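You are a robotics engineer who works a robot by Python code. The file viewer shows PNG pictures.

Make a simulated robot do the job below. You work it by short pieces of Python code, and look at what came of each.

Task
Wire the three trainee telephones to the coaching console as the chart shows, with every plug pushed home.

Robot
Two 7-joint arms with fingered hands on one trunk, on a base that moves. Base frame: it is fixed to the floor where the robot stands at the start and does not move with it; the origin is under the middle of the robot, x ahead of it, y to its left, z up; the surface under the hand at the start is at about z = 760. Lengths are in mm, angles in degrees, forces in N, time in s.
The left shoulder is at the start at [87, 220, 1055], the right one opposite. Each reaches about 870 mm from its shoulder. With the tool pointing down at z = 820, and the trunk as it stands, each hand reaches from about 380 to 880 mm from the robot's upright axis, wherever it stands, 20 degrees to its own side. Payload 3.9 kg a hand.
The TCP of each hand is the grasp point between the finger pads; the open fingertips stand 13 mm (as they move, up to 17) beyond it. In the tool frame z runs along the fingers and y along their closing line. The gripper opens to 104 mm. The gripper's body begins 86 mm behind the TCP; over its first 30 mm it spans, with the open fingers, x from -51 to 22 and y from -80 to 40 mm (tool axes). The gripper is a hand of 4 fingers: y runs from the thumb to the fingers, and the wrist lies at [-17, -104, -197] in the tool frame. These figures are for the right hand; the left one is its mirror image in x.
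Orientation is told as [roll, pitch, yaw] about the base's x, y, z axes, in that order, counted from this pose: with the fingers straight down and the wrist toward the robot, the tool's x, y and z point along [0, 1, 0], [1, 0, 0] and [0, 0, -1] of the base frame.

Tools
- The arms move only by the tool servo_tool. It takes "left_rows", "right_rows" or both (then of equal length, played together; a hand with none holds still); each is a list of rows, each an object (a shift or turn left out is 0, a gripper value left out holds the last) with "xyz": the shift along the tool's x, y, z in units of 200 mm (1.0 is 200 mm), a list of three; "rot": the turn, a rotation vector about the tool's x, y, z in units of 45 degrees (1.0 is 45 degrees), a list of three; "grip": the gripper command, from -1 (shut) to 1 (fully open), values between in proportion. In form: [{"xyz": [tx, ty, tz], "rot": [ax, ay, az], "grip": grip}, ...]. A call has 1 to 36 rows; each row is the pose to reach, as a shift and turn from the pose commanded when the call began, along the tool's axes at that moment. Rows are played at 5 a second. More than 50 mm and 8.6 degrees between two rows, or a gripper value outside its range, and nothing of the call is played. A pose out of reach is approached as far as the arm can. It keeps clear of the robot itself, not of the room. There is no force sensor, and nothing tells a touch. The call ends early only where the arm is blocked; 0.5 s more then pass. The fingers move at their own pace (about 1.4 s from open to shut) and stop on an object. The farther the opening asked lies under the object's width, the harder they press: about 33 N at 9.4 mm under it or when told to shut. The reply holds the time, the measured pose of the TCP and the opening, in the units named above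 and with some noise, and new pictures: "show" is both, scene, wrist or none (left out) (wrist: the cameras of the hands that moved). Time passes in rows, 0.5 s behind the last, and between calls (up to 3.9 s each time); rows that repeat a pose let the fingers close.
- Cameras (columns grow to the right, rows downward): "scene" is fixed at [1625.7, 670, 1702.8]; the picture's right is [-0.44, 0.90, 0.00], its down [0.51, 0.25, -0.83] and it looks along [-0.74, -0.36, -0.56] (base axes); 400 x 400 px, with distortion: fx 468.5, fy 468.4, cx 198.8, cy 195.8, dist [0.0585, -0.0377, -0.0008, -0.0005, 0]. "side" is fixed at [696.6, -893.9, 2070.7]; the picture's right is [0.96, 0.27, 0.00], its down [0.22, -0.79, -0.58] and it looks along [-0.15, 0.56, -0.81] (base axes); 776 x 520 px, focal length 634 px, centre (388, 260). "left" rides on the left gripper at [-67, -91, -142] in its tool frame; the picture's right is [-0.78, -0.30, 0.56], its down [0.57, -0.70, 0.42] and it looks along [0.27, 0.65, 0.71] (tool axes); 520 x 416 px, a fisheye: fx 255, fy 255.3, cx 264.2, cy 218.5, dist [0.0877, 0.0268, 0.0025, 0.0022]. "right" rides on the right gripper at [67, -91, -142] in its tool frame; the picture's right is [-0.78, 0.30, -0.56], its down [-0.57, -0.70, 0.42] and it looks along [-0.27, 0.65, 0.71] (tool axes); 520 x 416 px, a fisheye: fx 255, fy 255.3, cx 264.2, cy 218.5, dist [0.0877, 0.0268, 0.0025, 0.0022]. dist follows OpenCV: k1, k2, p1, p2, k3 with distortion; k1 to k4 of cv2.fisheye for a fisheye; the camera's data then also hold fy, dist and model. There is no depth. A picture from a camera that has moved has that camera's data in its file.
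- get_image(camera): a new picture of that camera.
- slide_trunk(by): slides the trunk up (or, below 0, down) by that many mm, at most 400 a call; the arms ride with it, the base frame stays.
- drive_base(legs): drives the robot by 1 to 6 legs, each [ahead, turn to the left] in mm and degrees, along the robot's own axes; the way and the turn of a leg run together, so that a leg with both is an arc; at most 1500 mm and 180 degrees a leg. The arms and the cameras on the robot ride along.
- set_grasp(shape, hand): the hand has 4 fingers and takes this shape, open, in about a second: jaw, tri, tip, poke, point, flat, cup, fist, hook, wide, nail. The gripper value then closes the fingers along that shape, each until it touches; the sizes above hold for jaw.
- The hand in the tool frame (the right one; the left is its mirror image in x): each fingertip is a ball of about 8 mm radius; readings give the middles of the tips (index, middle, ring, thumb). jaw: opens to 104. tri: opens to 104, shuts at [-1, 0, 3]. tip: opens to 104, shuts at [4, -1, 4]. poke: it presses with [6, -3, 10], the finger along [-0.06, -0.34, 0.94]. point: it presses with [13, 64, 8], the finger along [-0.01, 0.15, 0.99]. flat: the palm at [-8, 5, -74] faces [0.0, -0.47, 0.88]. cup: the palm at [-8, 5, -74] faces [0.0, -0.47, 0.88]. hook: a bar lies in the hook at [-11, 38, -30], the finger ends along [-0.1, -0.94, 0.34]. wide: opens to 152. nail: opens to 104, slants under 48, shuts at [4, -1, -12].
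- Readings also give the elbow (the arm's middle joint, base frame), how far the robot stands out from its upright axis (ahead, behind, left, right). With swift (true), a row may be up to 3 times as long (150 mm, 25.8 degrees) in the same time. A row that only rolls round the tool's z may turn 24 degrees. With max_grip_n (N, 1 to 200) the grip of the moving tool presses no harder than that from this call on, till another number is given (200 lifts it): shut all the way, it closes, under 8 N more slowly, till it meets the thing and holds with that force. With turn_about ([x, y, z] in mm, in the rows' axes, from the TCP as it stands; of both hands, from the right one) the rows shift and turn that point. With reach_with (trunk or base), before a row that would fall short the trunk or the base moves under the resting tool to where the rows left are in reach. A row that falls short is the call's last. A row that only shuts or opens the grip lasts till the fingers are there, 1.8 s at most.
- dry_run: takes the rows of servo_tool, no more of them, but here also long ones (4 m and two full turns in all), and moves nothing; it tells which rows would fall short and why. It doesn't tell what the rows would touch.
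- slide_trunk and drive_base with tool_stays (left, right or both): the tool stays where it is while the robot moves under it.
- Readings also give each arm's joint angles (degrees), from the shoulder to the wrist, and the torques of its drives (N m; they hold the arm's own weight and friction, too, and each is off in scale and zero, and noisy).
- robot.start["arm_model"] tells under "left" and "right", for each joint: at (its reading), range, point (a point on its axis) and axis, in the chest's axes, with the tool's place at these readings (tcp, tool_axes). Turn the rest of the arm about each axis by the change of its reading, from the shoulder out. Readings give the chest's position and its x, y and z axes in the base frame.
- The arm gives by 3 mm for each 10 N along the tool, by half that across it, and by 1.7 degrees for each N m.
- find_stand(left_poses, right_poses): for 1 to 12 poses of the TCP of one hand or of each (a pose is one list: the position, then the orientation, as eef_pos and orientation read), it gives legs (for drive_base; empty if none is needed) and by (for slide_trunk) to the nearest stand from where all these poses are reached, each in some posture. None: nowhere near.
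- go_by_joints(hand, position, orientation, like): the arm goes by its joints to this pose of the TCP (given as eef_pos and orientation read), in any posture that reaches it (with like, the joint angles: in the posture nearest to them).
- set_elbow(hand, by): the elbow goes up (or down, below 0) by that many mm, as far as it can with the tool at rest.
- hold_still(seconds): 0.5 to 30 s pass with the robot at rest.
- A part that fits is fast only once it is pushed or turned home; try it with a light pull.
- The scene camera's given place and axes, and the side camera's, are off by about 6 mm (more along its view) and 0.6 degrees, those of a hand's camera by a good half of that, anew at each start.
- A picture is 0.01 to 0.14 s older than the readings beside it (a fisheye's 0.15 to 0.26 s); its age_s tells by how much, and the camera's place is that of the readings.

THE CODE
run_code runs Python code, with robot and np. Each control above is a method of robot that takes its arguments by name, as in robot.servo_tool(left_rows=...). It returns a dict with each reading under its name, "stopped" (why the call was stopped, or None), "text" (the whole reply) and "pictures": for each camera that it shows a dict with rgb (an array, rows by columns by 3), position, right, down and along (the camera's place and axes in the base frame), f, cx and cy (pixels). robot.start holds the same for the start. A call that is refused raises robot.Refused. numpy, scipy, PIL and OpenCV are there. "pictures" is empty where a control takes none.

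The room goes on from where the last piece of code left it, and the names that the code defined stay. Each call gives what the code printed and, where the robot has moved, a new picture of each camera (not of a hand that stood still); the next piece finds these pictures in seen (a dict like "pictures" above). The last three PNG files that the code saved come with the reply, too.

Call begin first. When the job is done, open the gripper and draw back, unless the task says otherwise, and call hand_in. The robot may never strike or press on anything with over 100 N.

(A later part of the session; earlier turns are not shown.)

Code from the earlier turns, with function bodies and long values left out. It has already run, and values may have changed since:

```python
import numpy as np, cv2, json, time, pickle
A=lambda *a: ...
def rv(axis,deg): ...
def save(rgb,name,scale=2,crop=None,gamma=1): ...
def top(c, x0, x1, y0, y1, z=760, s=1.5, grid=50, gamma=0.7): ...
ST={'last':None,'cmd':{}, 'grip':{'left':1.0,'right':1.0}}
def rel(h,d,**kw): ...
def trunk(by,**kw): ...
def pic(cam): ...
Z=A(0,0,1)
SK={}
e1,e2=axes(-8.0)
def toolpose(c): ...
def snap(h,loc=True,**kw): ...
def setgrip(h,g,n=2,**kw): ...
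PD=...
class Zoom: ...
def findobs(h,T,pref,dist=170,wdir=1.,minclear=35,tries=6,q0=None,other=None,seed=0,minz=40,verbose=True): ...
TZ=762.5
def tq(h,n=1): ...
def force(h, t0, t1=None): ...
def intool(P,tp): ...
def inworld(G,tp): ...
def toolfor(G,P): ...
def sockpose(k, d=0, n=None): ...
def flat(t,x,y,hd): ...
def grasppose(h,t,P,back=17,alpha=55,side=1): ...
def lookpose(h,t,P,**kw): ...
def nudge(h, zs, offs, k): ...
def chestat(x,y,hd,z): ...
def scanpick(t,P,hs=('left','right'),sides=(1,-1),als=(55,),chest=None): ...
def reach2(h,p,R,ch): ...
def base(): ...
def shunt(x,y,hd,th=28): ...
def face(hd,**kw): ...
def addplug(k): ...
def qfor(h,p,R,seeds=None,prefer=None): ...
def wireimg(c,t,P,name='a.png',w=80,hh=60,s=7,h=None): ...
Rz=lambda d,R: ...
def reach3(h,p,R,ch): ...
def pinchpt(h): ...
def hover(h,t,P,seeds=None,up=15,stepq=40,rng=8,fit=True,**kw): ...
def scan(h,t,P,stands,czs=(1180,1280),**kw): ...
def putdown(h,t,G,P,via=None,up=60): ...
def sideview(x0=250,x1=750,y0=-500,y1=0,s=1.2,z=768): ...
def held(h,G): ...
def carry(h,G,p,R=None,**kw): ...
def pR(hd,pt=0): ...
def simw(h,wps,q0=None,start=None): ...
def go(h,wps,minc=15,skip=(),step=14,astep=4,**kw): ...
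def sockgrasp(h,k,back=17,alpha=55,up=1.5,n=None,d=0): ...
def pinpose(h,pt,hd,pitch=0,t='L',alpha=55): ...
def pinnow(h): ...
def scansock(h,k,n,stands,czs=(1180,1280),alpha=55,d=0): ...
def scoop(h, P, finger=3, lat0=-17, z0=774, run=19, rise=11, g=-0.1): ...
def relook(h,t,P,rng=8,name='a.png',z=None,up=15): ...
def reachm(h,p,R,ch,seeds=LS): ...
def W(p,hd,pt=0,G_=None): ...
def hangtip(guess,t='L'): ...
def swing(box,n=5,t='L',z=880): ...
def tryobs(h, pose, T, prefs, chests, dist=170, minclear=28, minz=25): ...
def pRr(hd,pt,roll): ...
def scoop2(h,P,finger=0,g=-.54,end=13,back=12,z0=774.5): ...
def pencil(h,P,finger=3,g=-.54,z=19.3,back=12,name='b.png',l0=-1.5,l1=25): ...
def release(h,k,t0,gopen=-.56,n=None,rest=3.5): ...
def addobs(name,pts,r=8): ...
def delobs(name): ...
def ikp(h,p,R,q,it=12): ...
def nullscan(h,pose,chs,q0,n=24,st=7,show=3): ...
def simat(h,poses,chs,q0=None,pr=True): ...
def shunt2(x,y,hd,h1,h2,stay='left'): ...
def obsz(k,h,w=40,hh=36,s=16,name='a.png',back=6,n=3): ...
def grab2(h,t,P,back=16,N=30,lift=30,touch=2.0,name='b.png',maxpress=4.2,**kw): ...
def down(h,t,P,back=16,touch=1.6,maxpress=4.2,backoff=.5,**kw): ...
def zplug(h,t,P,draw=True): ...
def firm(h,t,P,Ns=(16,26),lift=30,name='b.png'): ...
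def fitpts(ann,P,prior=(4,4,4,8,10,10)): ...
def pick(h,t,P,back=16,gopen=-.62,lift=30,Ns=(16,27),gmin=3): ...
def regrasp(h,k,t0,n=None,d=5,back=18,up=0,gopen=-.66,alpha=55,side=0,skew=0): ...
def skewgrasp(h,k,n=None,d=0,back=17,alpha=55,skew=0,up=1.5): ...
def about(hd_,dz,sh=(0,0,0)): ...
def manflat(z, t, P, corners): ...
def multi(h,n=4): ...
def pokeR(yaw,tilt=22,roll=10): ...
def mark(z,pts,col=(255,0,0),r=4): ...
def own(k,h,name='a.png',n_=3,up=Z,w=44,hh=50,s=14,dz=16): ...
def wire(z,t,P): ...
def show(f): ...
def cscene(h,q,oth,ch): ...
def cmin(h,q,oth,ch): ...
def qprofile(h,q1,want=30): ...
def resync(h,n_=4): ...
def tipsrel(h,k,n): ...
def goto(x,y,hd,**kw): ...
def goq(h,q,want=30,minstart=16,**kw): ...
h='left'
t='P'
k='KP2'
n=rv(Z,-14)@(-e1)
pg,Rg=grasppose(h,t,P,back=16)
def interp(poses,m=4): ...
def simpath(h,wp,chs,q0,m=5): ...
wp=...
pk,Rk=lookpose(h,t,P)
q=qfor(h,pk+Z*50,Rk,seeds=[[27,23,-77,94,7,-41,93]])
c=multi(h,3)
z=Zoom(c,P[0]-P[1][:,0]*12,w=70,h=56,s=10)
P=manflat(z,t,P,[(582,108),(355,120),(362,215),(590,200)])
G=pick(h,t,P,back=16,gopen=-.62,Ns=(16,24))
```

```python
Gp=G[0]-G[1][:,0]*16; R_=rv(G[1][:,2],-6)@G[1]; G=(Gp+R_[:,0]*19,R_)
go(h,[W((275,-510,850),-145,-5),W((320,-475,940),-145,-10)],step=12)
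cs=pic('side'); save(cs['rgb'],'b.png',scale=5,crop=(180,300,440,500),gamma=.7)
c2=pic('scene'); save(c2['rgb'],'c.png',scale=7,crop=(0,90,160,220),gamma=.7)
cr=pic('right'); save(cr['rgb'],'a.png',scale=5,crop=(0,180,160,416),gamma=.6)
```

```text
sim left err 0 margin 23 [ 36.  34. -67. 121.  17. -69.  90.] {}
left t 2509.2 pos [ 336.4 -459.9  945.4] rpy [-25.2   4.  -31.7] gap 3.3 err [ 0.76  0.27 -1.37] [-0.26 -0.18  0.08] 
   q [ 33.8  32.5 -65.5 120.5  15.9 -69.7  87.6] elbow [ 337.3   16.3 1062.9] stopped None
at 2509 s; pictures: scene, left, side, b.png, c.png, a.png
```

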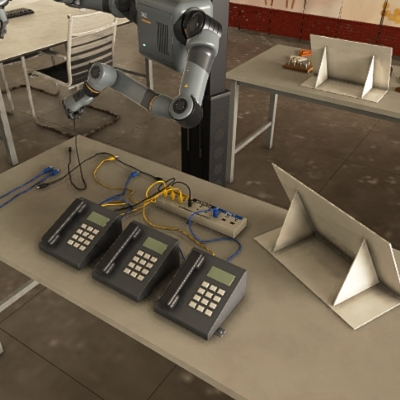

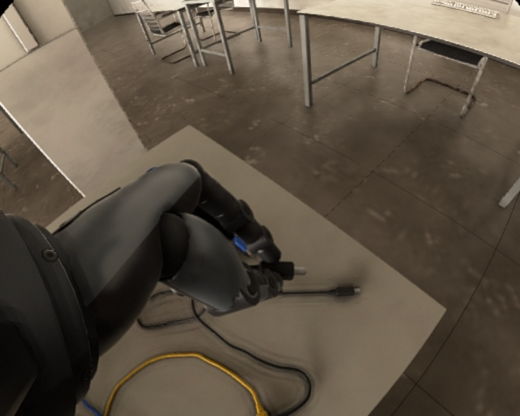

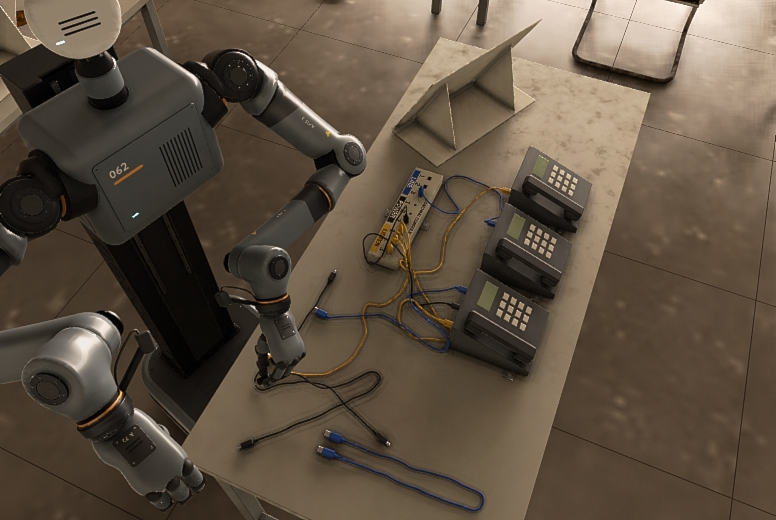

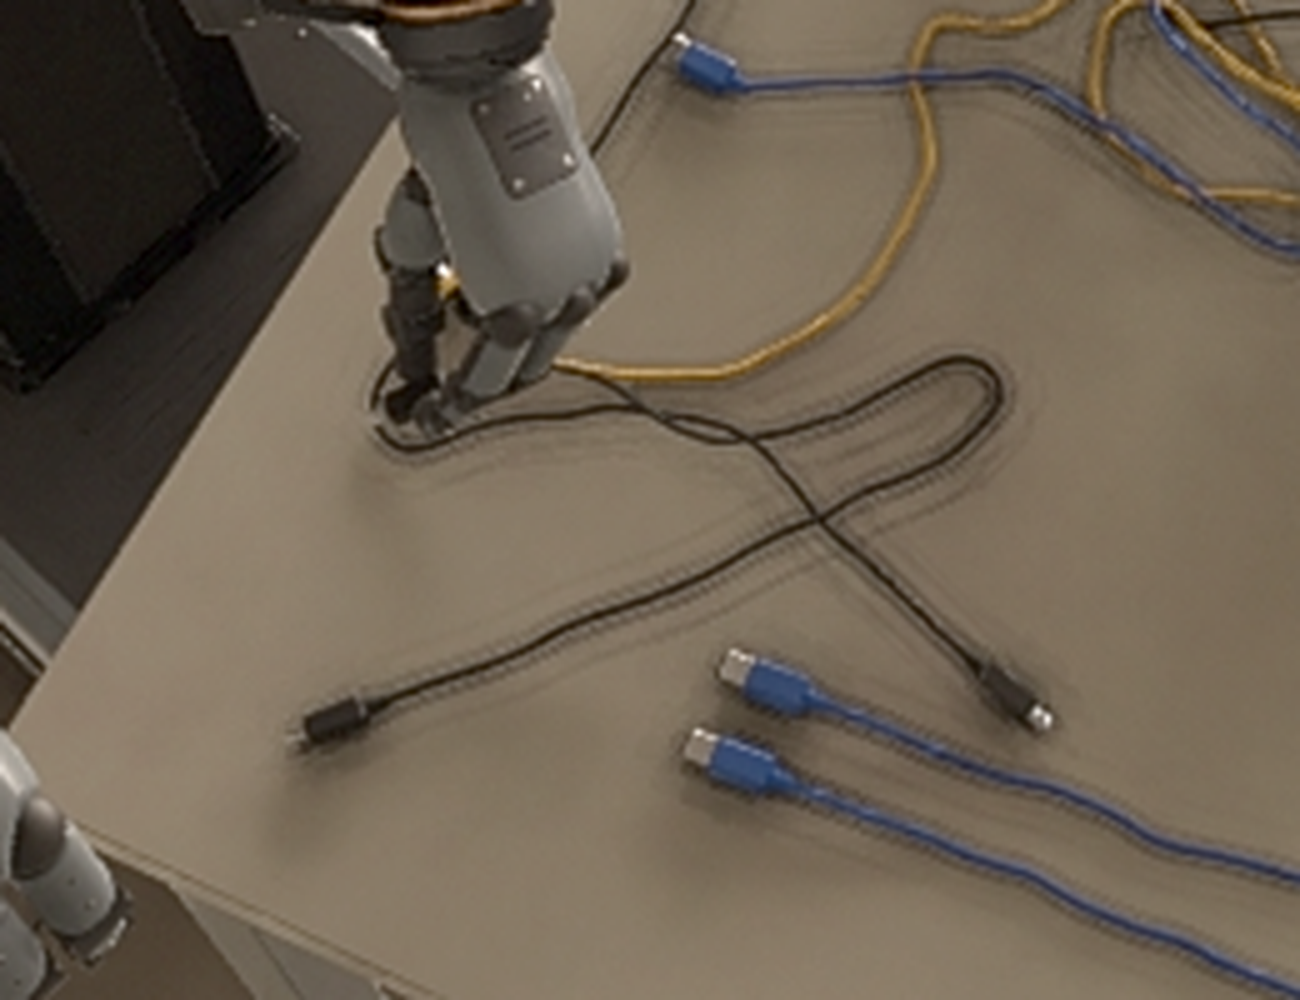

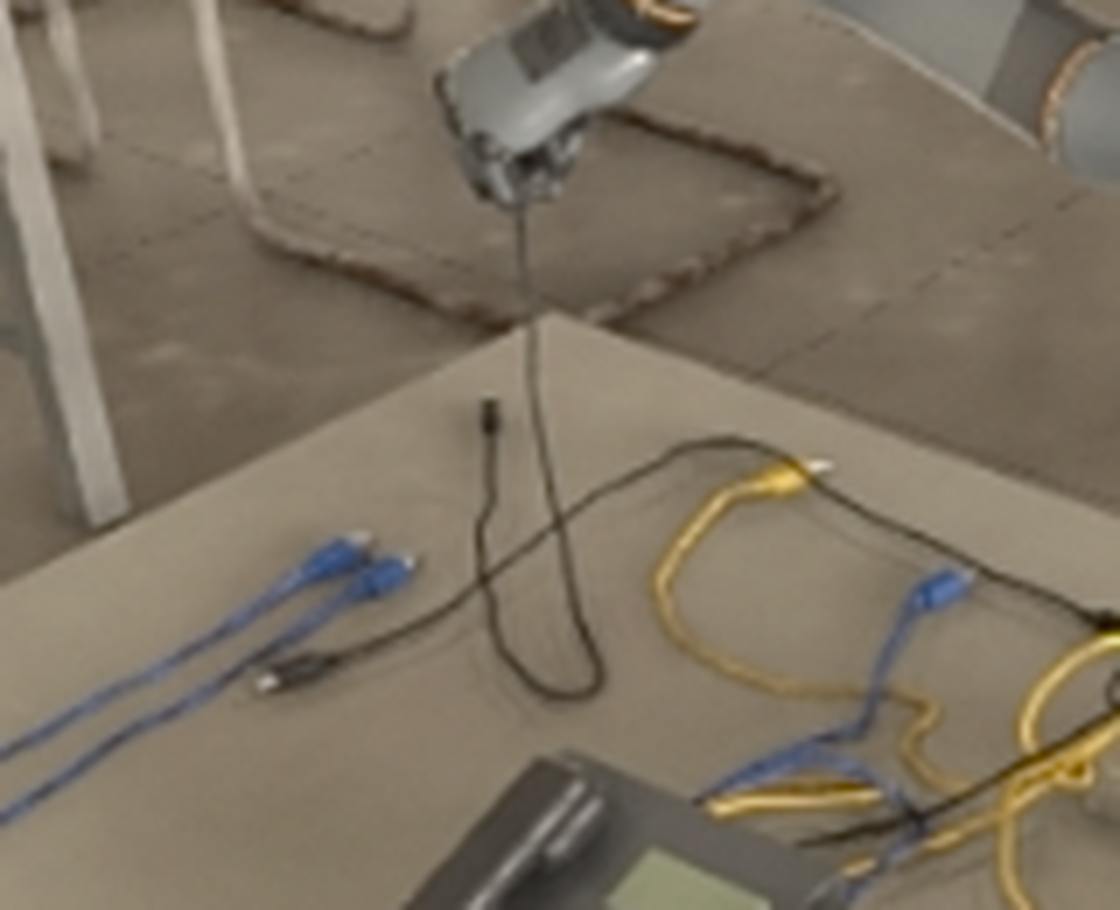

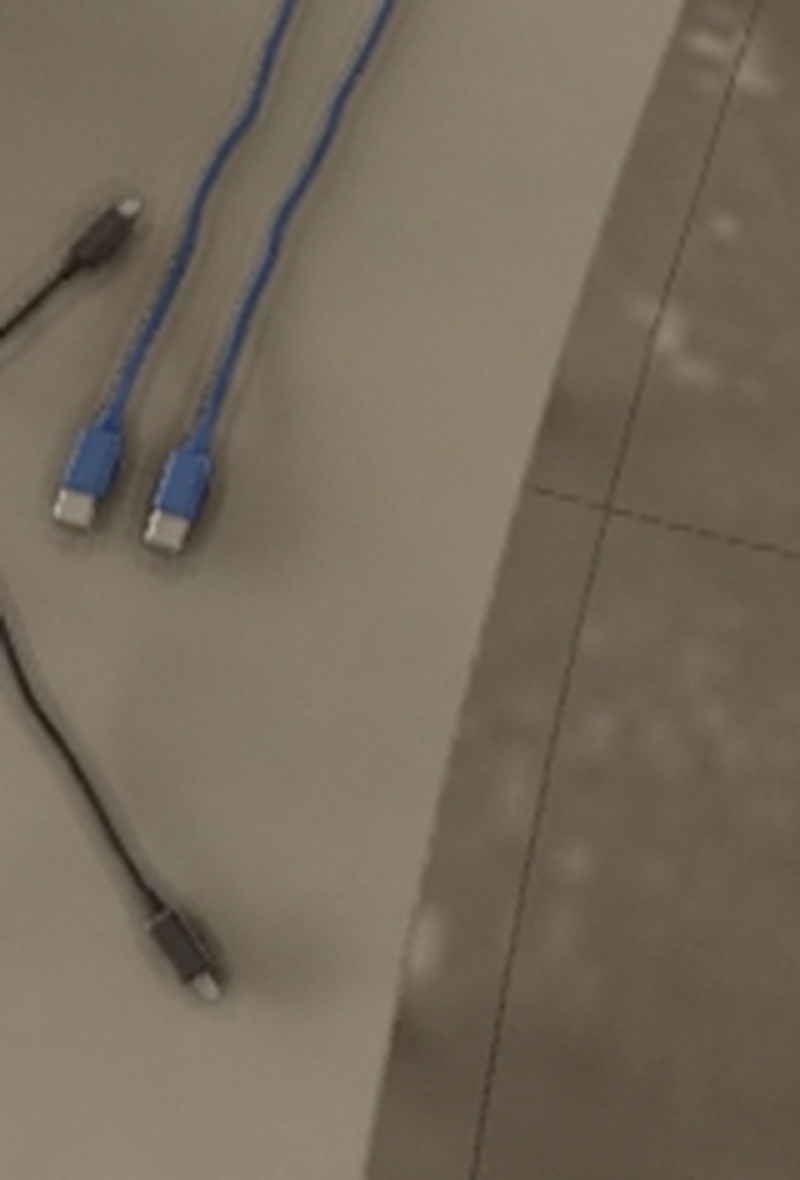

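```python
go(h,[W((300,-492,860),-146,-4),W((272,-508,790),-146,0)],step=10,minc=15)
def lay(h,G,gopen=-.6,up=45,t='P'):
    c=snap(h,verbose=False); Pn=inworld(G,toolpose(c)); print(Pn[0])
    t0=tq(h,2); rel(h,Z*(TZ+PD[t]['H']/2+3.0-Pn[0][2]),step=3,quiet=True,hold=1); print(force(h,t0))
    setgrip(h,gopen,n=4,max_grip_n=200); rel(h,Z*up,step=7,quiet=True)
lay(h,G)
P=flat('P',279,-552,-147)
pk,Rk=lookpose(h,t,P)
go(h,[(pk+Z*14,Rk)])
cs=pic('side'); save(cs['rgb'],'b.png',scale=5,crop=(180,300,440,500),gamma=.7)
c=multi(h,3); z=Zoom(c,P[0]-P[1][:,0]*12,w=70,h=56,s=10); save(z.im,'a.png',1)
```

```text
sim left err 0 margin 27 [ 25.  23. -74.  95.   5. -43.  93.] {'table': (34, 'hand11')}
left t 2513.1 pos [ 287.3 -492.2  792. ] rpy [-34.2   8.4 -33.5] gap 1.8 err [-1.3   0.77 -0.96] [0.26 0.11 0.26] 
   q [ 22.9  21.7 -72.3  95.    5.1 -43.4  90.8] elbow [ 268.6   -1.2 1016.8] stopped None
[ 269.6  -509.44  790.13]
[0.4  1.07 1.09]
sim left err 0 margin 47 [ 36.  24. -74.  92.  24. -40.  82.] {}
left t 2520.8 pos [ 331.4 -518.3  820.7] rpy [-34.3   8.3 -40.8] gap 21.3 err [ 0.52 -0.73 -0.44] [0.18 0.24 0.03] 
   q [ 35.7  23.5 -72.9  91.9  24.5 -39.9  80.4] elbow [ 322.8  -26.9 1051.2] stopped None
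at 2521 s; pictures: scene, left, side, b.png, a.png
```

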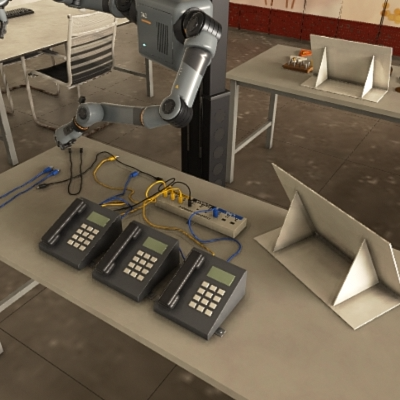

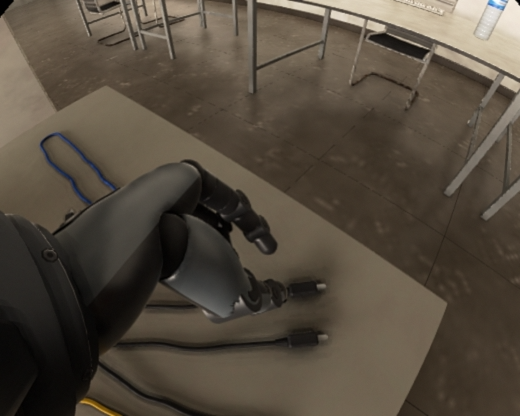

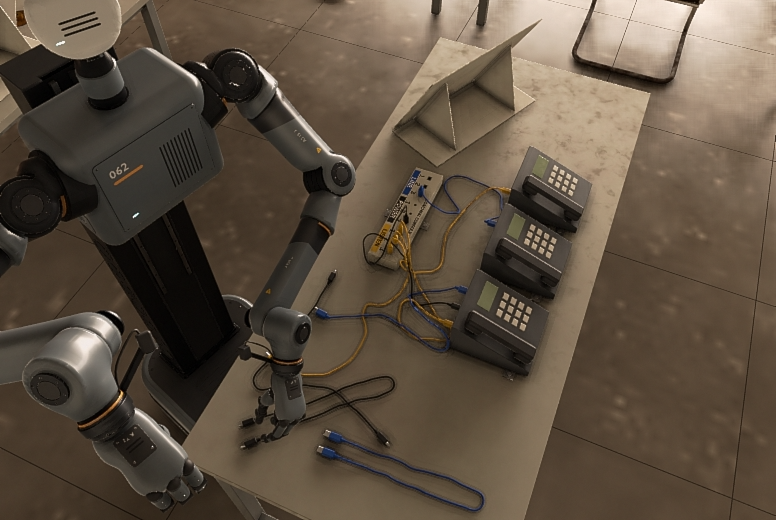

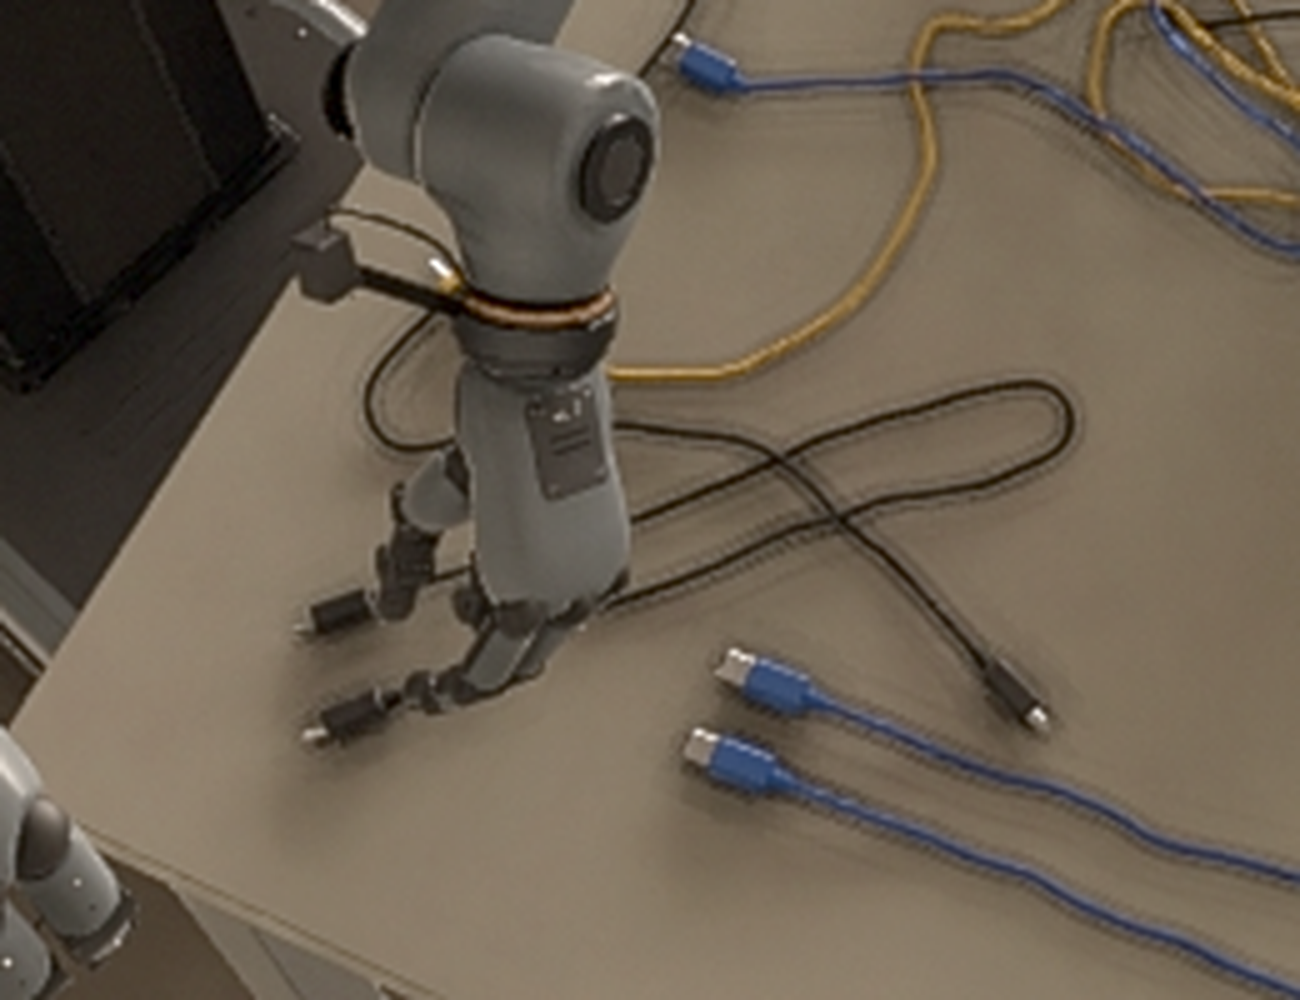

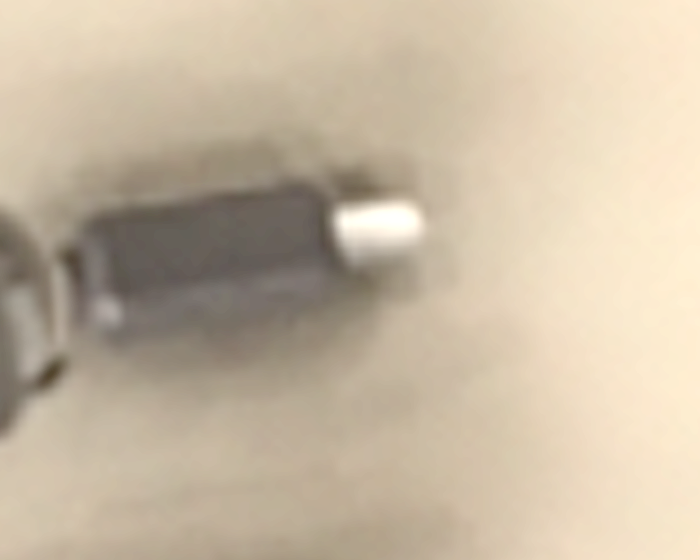

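```python
P=manflat(z,t,P,[(325,180),(88,215),(105,315),(338,275)])
G=pick(h,t,P,back=14.5,gopen=-.62,Ns=(16,23))
```

```text
manflat [ 292.47 -547.6  -141.87] [ 0.2 -0.4 -1.  -0.3 -0.5  0.3  1.4  0.3]
vfix d [-23.57 -15.84 -26.15] [-0.1  -0.34  4.99]
vfix d [  0.9   -1.7  -17.69] [0.02 0.27 0.16]
mean corr [-0.6   1.62  0.2 ]
pressed 1.1 F [-0.43  1.41  3.03]
soft gap 8.4 [-1.59  0.26  2.74]
gaps [7.1, 7.5, 7.7, 7.6] [[-8.2, 9.9, 3.9], [0.4, -12.0, 2.7]]
at 2542 s; pictures: scene, left, side, a.png, b.png
```

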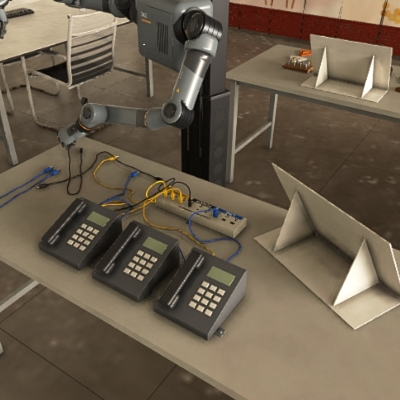

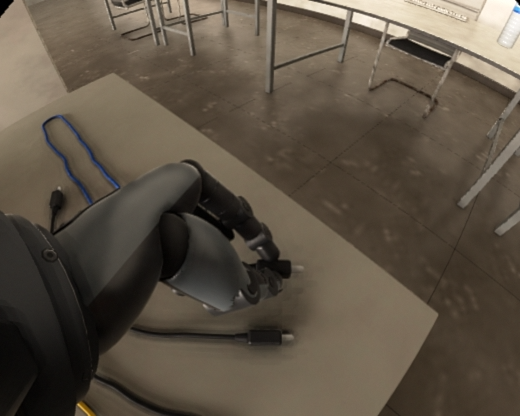

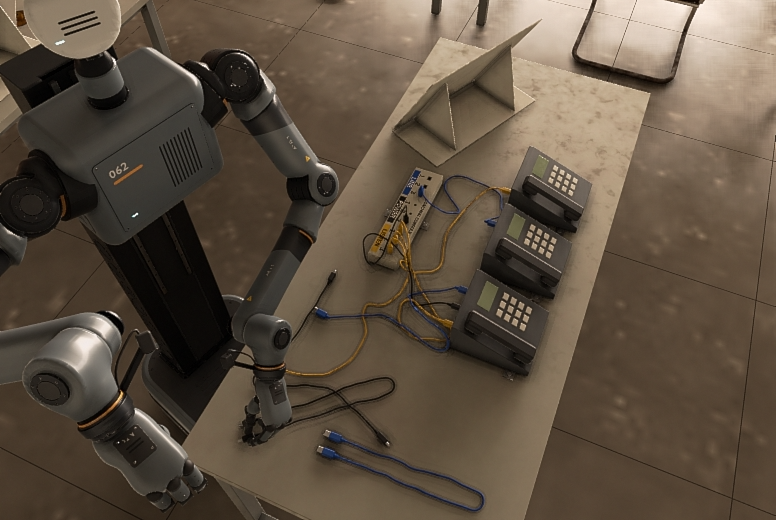

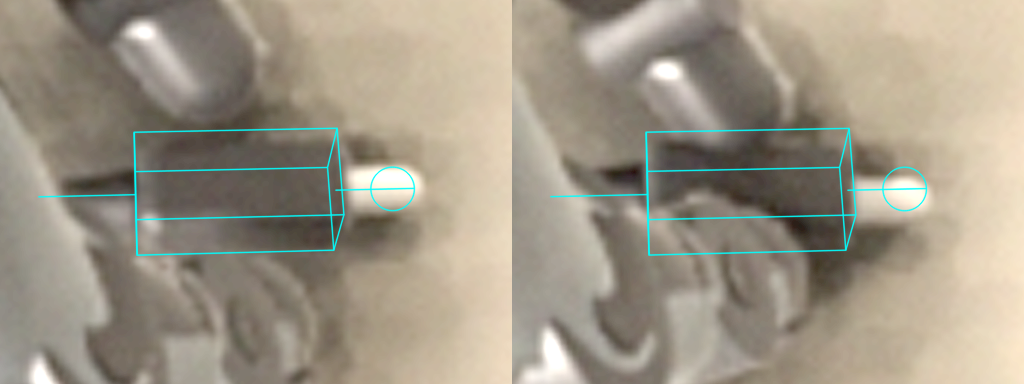

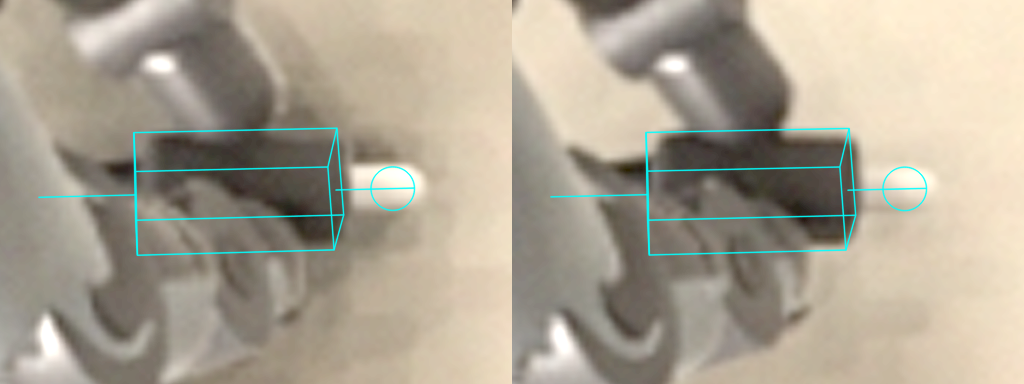

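```python
Gp=G[0]-G[1][:,0]*14.5; R_=rv(G[1][:,2],-4)@G[1]; G=(Gp+R_[:,0]*15.8,R_)
go(h,[W((320,-530,860),-143,-5),W((390,-470,960),-145,-20)],step=12)
trunk(94,tool_stays='left')
go(h,[W((450,-380,1020),-152,-35)],step=12)
cs=pic('side'); save(cs['rgb'],'b.png',scale=5,crop=(180,270,460,500),gamma=.7)
c2=pic('scene'); save(c2['rgb'],'c.png',scale=7,crop=(0,70,180,220),gamma=.7)
```

```text
sim left err 0 margin 27 [ 47.  37. -67. 117.  24. -71.  83.] {}
left t 2546.6 pos [ 402.4 -459.2  972.6] rpy [-15.4   0.8 -33.9] gap 7.6 err [-0.01 -1.96  1.91] [ 0.21 -0.04 -0.23] 
   q [ 43.   34.6 -63.1 116.1  23.2 -73.   79.2] elbow [ 367.6    0.2 1101.2] stopped None
trunk [-34.7, -185.2, 1362.8] None
sim left err 0 margin 23 [ 40.  50. -67. 121.  18. -65.  69.] {}
left t 2551.3 pos [ 461.3 -370.1 1035.7] rpy [ -1.7  -4.8 -40.9] gap 8.1 err [0.4  0.33 0.85] [-0.14 -0.    0.25] 
   q [ 39.6  50.  -66.2 120.7  17.4 -65.6  68.9] elbow [ 368.9   78.1 1222.4] stopped None
at 2552 s; pictures: scene, right, left, side, b.png, c.png
```

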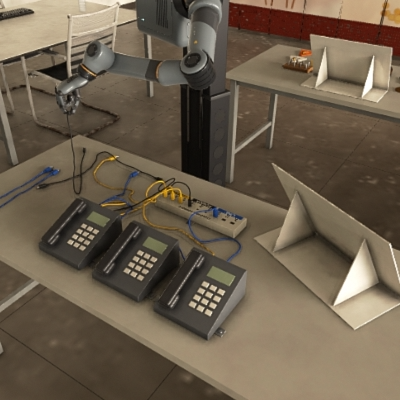

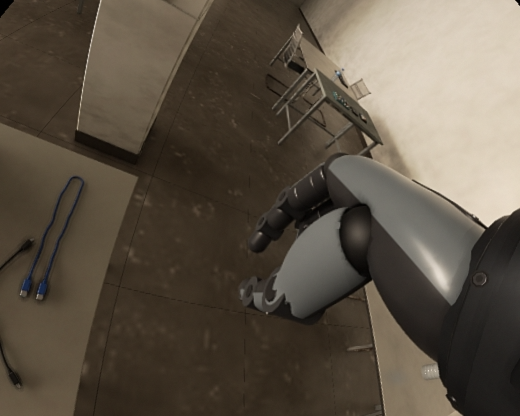

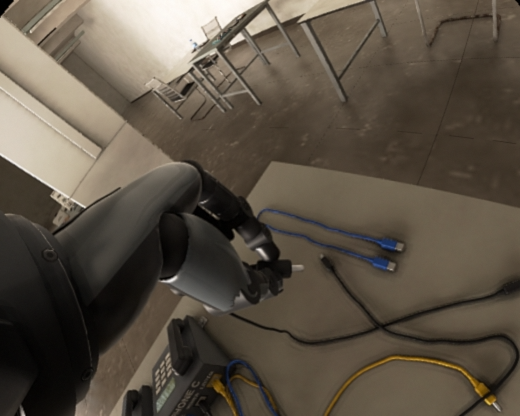

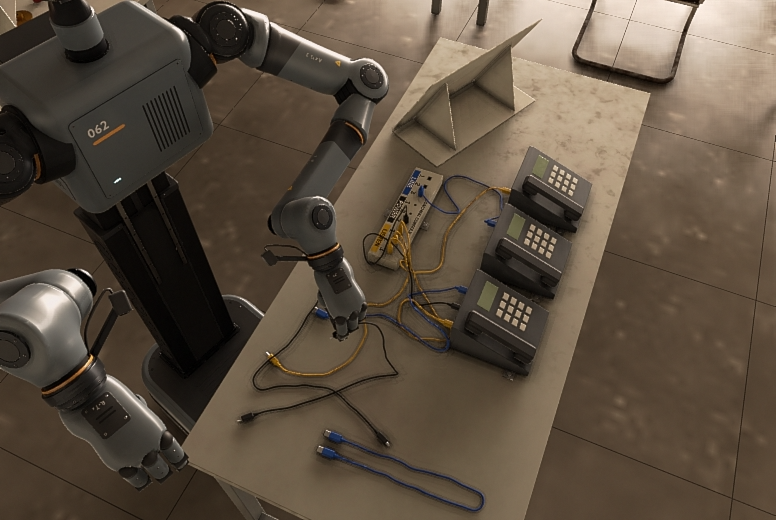

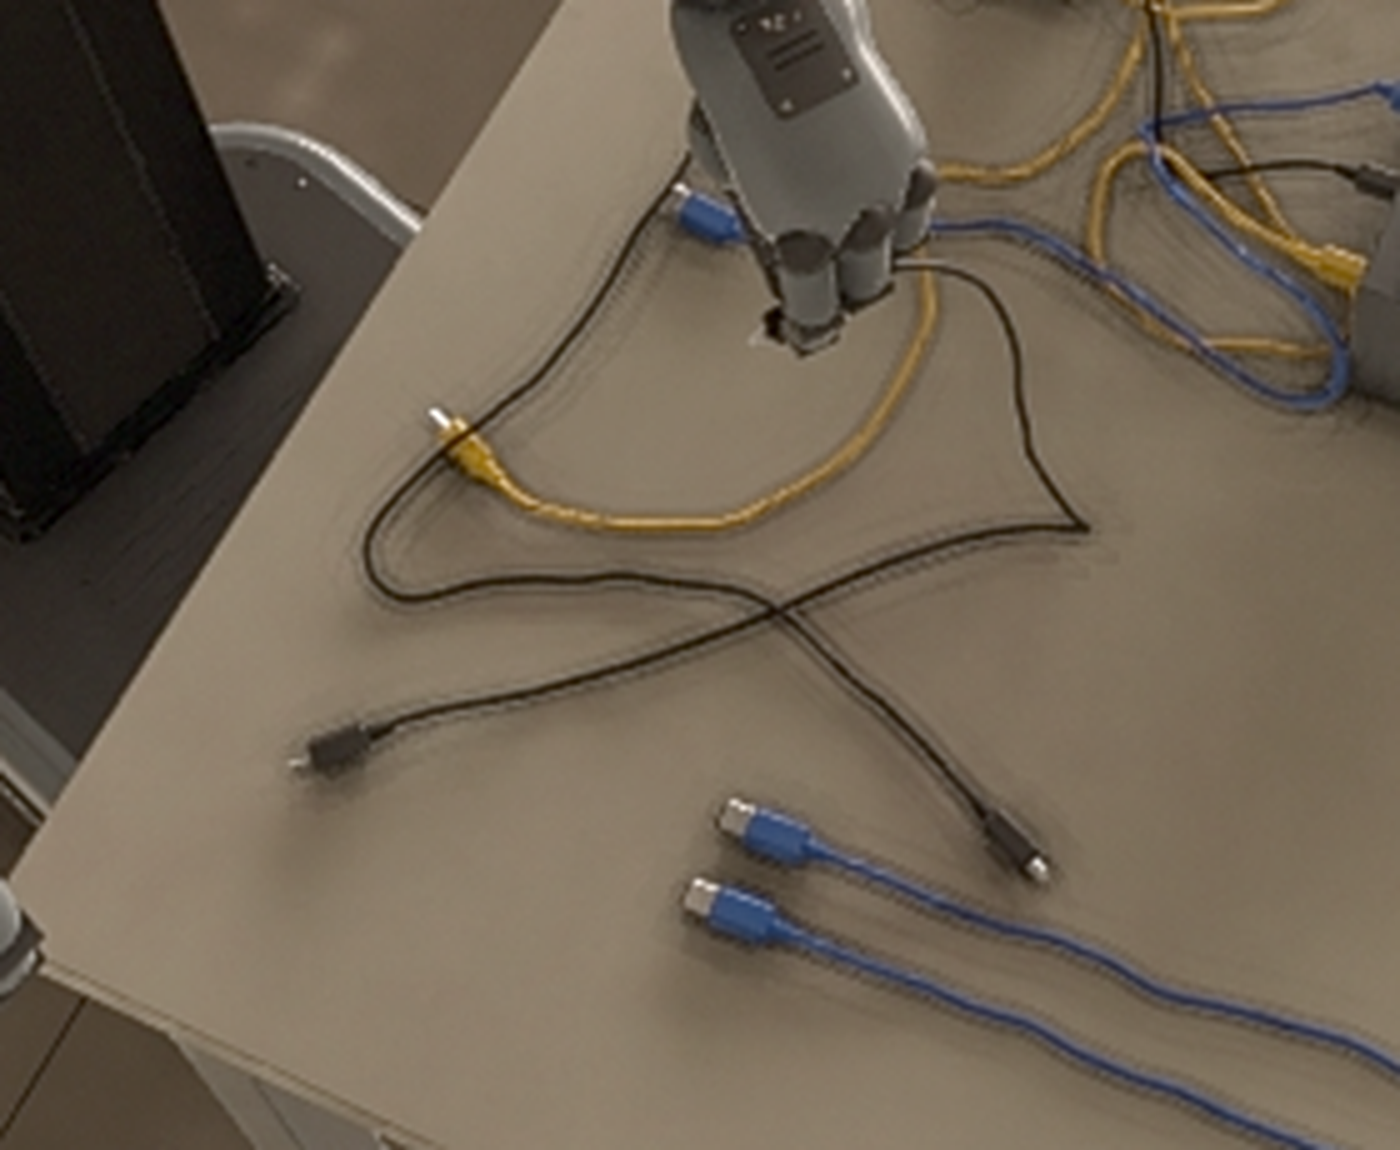

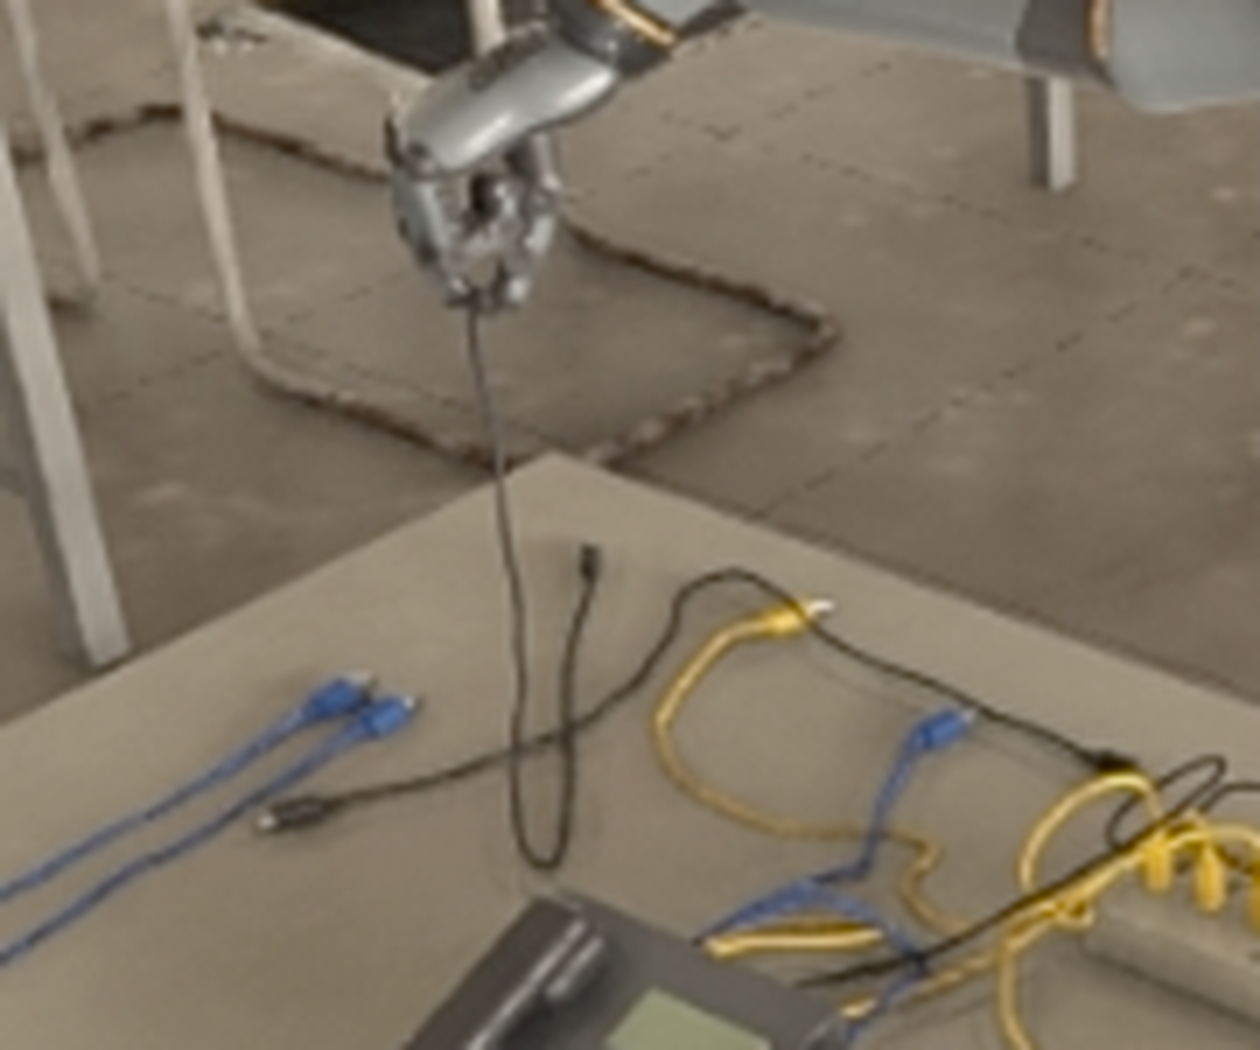

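```python
go(h,[W((450,-300,1000),-157,-38)],step=12)
face(5,tool_stays='left'); print(ST['last']['chest position'],ST['last']['left_joint angles'])
go(h,[W((440,-180,985),-168,-52),W((425,-30,965),-185,-75)],step=12,minc=25)
cs=pic('side'); save(cs['rgb'],'b.png',scale=4,crop=(180,200,500,500),gamma=.7)
```

```text
sim left err 0 margin 16 [ 30.  65. -65. 128.  13. -54.  65.] {}
left t 2554.3 pos [ 459.9 -291.1 1014.1] rpy [  0.9  -5.8 -46. ] gap 8.1 err [-1.06  0.62 -1.47] [-0.24  0.21  0.39] 
   q [ 30.8  64.9 -65.7 128.1  12.8 -54.3  65.8] elbow [ 342.   149.2 1249.3] stopped None
base [-36.7, -187.3, 4.7] None
[-35.2, -184.3, 1361.6] [53.3, 27.1, -78.3, 104.6, 25.2, -52.8, 47.8]
sim left err 0 margin 24 [  9.  67. -54. 113. -28.   4.  33.] {}
left t 2564.6 pos [425.1 -26.7 985.9] rpy [ 37.3 -16.8 -81.8] gap 6.8 err [-1.46  0.09  0.45] [ 0.1   0.01 -0.02] 
   q [ 10.   68.5 -56.1 115.4 -18.5   2.4  24.1] elbow [  49.4  306.6 1238.5] stopped None
at 2565 s; pictures: scene, right, left, side, b.png
```

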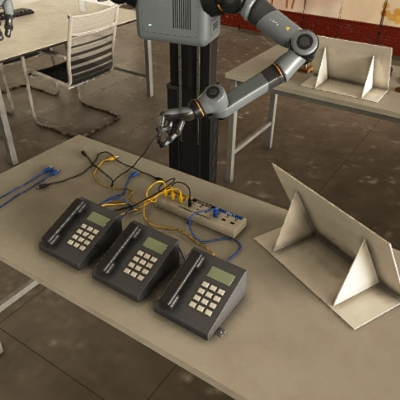

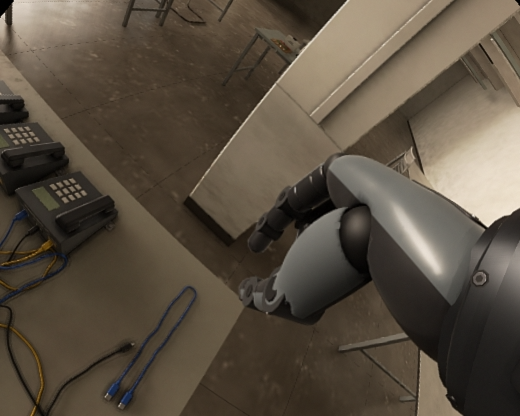

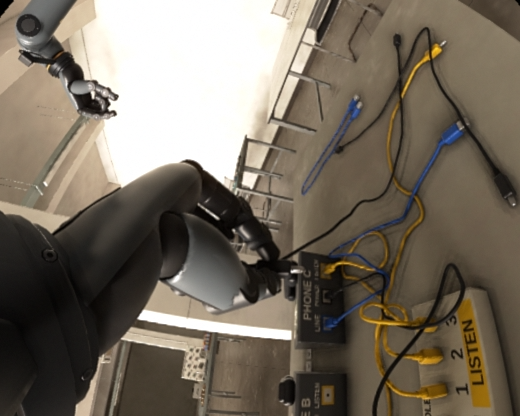

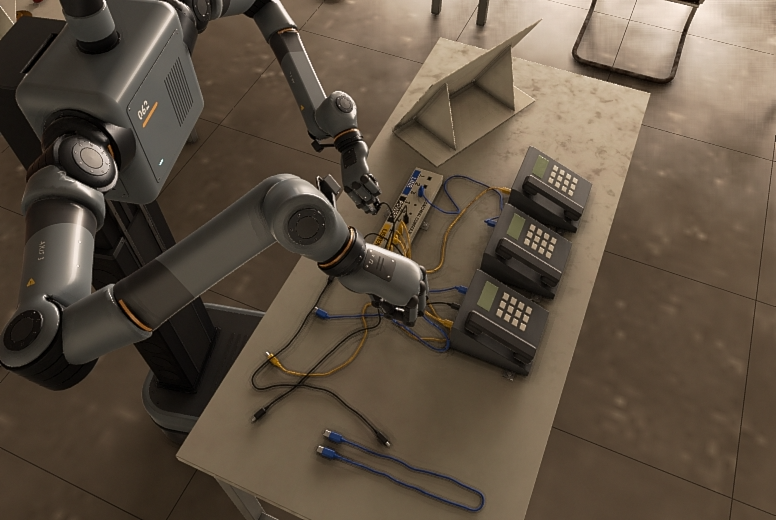

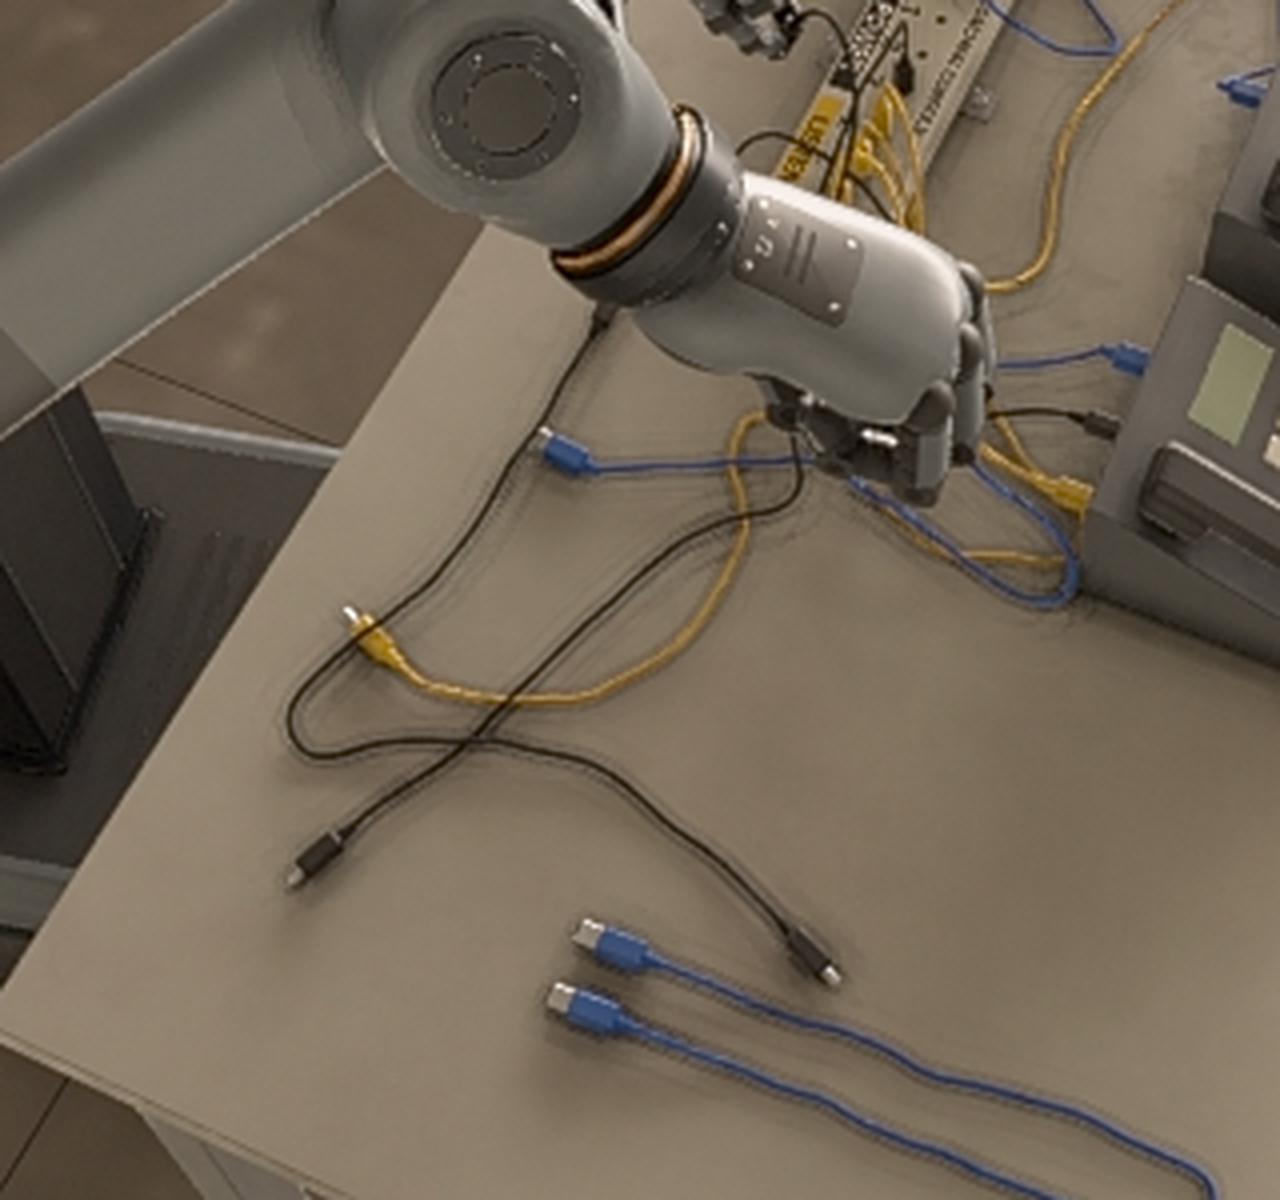

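```python
go(h,[W((405,70,915),-197,-86),W((425,135,865),-202,-90),toolfor(G,sockpose(k,25,n))],step=10,minc=12,skip=('plugKP3','cordK'))
c=snap(h); save(c['rgb'],'b.png',scale=2.4,gamma=.7)
T=SK[k]+Z*14; qs=[]
for sd,pref in enumerate([(.6,-.3,.72),(.75,-.2,.6),(.5,-.65,.55),(.7,.2,.65)]):
    r=findobs('right',T,pref,dist=190,minclear=30,minz=55,wdir=2.5,tries=10,seed=sd+1); qs.append(r)
```

```text
sim left err 0 margin 33 [ 19.  43. -55.  41. -13.  68.  -8.] {'console': (28, 'hand5'), 'plugKY1': (26, 'hand2'), 'plugKL3': (16, 'hand6'), 'arch': (27, 'hand0'), 'archB': (12, 'hand7'), 'plugKP3': (-1, 'hand0'), 'cordK': (8, 'hand1')}
left t 2572.1 pos [472.7 131.8 840. ] rpy [  52.7  -19.7 -103.7] gap 6.8 err [ 1.02 -0.02  0.62] [ 0.05  0.11 -0.06] 
   q [ 18.4  41.9 -52.4  40.4 -16.   68.7  -7.3] elbow [ 108.   221.1 1150.1] stopped None
no sockets seen
obs right cost 5.0 q [ 65.  -6. -77.  29.  77. -55. 109.] cam [ 611.   -4. 1056.] d 312 dir [ 0.44 -0.42  0.79] pix [194. 346.] {'plugKY2': (35, 'hand5'), 'plugKY1': (35, 'hand5'), 'plugKY3': (35, 'hand5'), 'arch': (45, 'hand11'), 'plugKP3': (40, 'hand5')}
obs right cost 11.7 q [ 68.  -6. -80.  28.  82. -62. 120.] cam [ 619.  -10. 1055.] d 318 dir [ 0.46 -0.43  0.78] pix [193. 346.] {'plugKY2': (35, 'hand5'), 'plugKY1': (35, 'hand5'), 'plugKY3': (35, 'hand5'), 'arch': (45, 'hand11'), 'plugKP3': (49, 'hand5')}
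obs right cost 3.0 q [ 61.  -4. -57.  20.  86. -83.  89.] cam [607. -88. 992.] d 313 dir [ 0.42 -0.69  0.59] pix [ 72. 261.] {'console': (48, 'hand1'), 'plugKY3': (35, 'hand5'), 'arch': (35, 'hand0')}
obs right cost 21.9 q [ 74.  -8. -72.  33. 109. -56. 122.] cam [ 593.   60. 1116.] d 337 dir [ 0.35 -0.2   0.91] pix [297. 146.] {}
at 2573 s; pictures: scene, left, side, b.png
```

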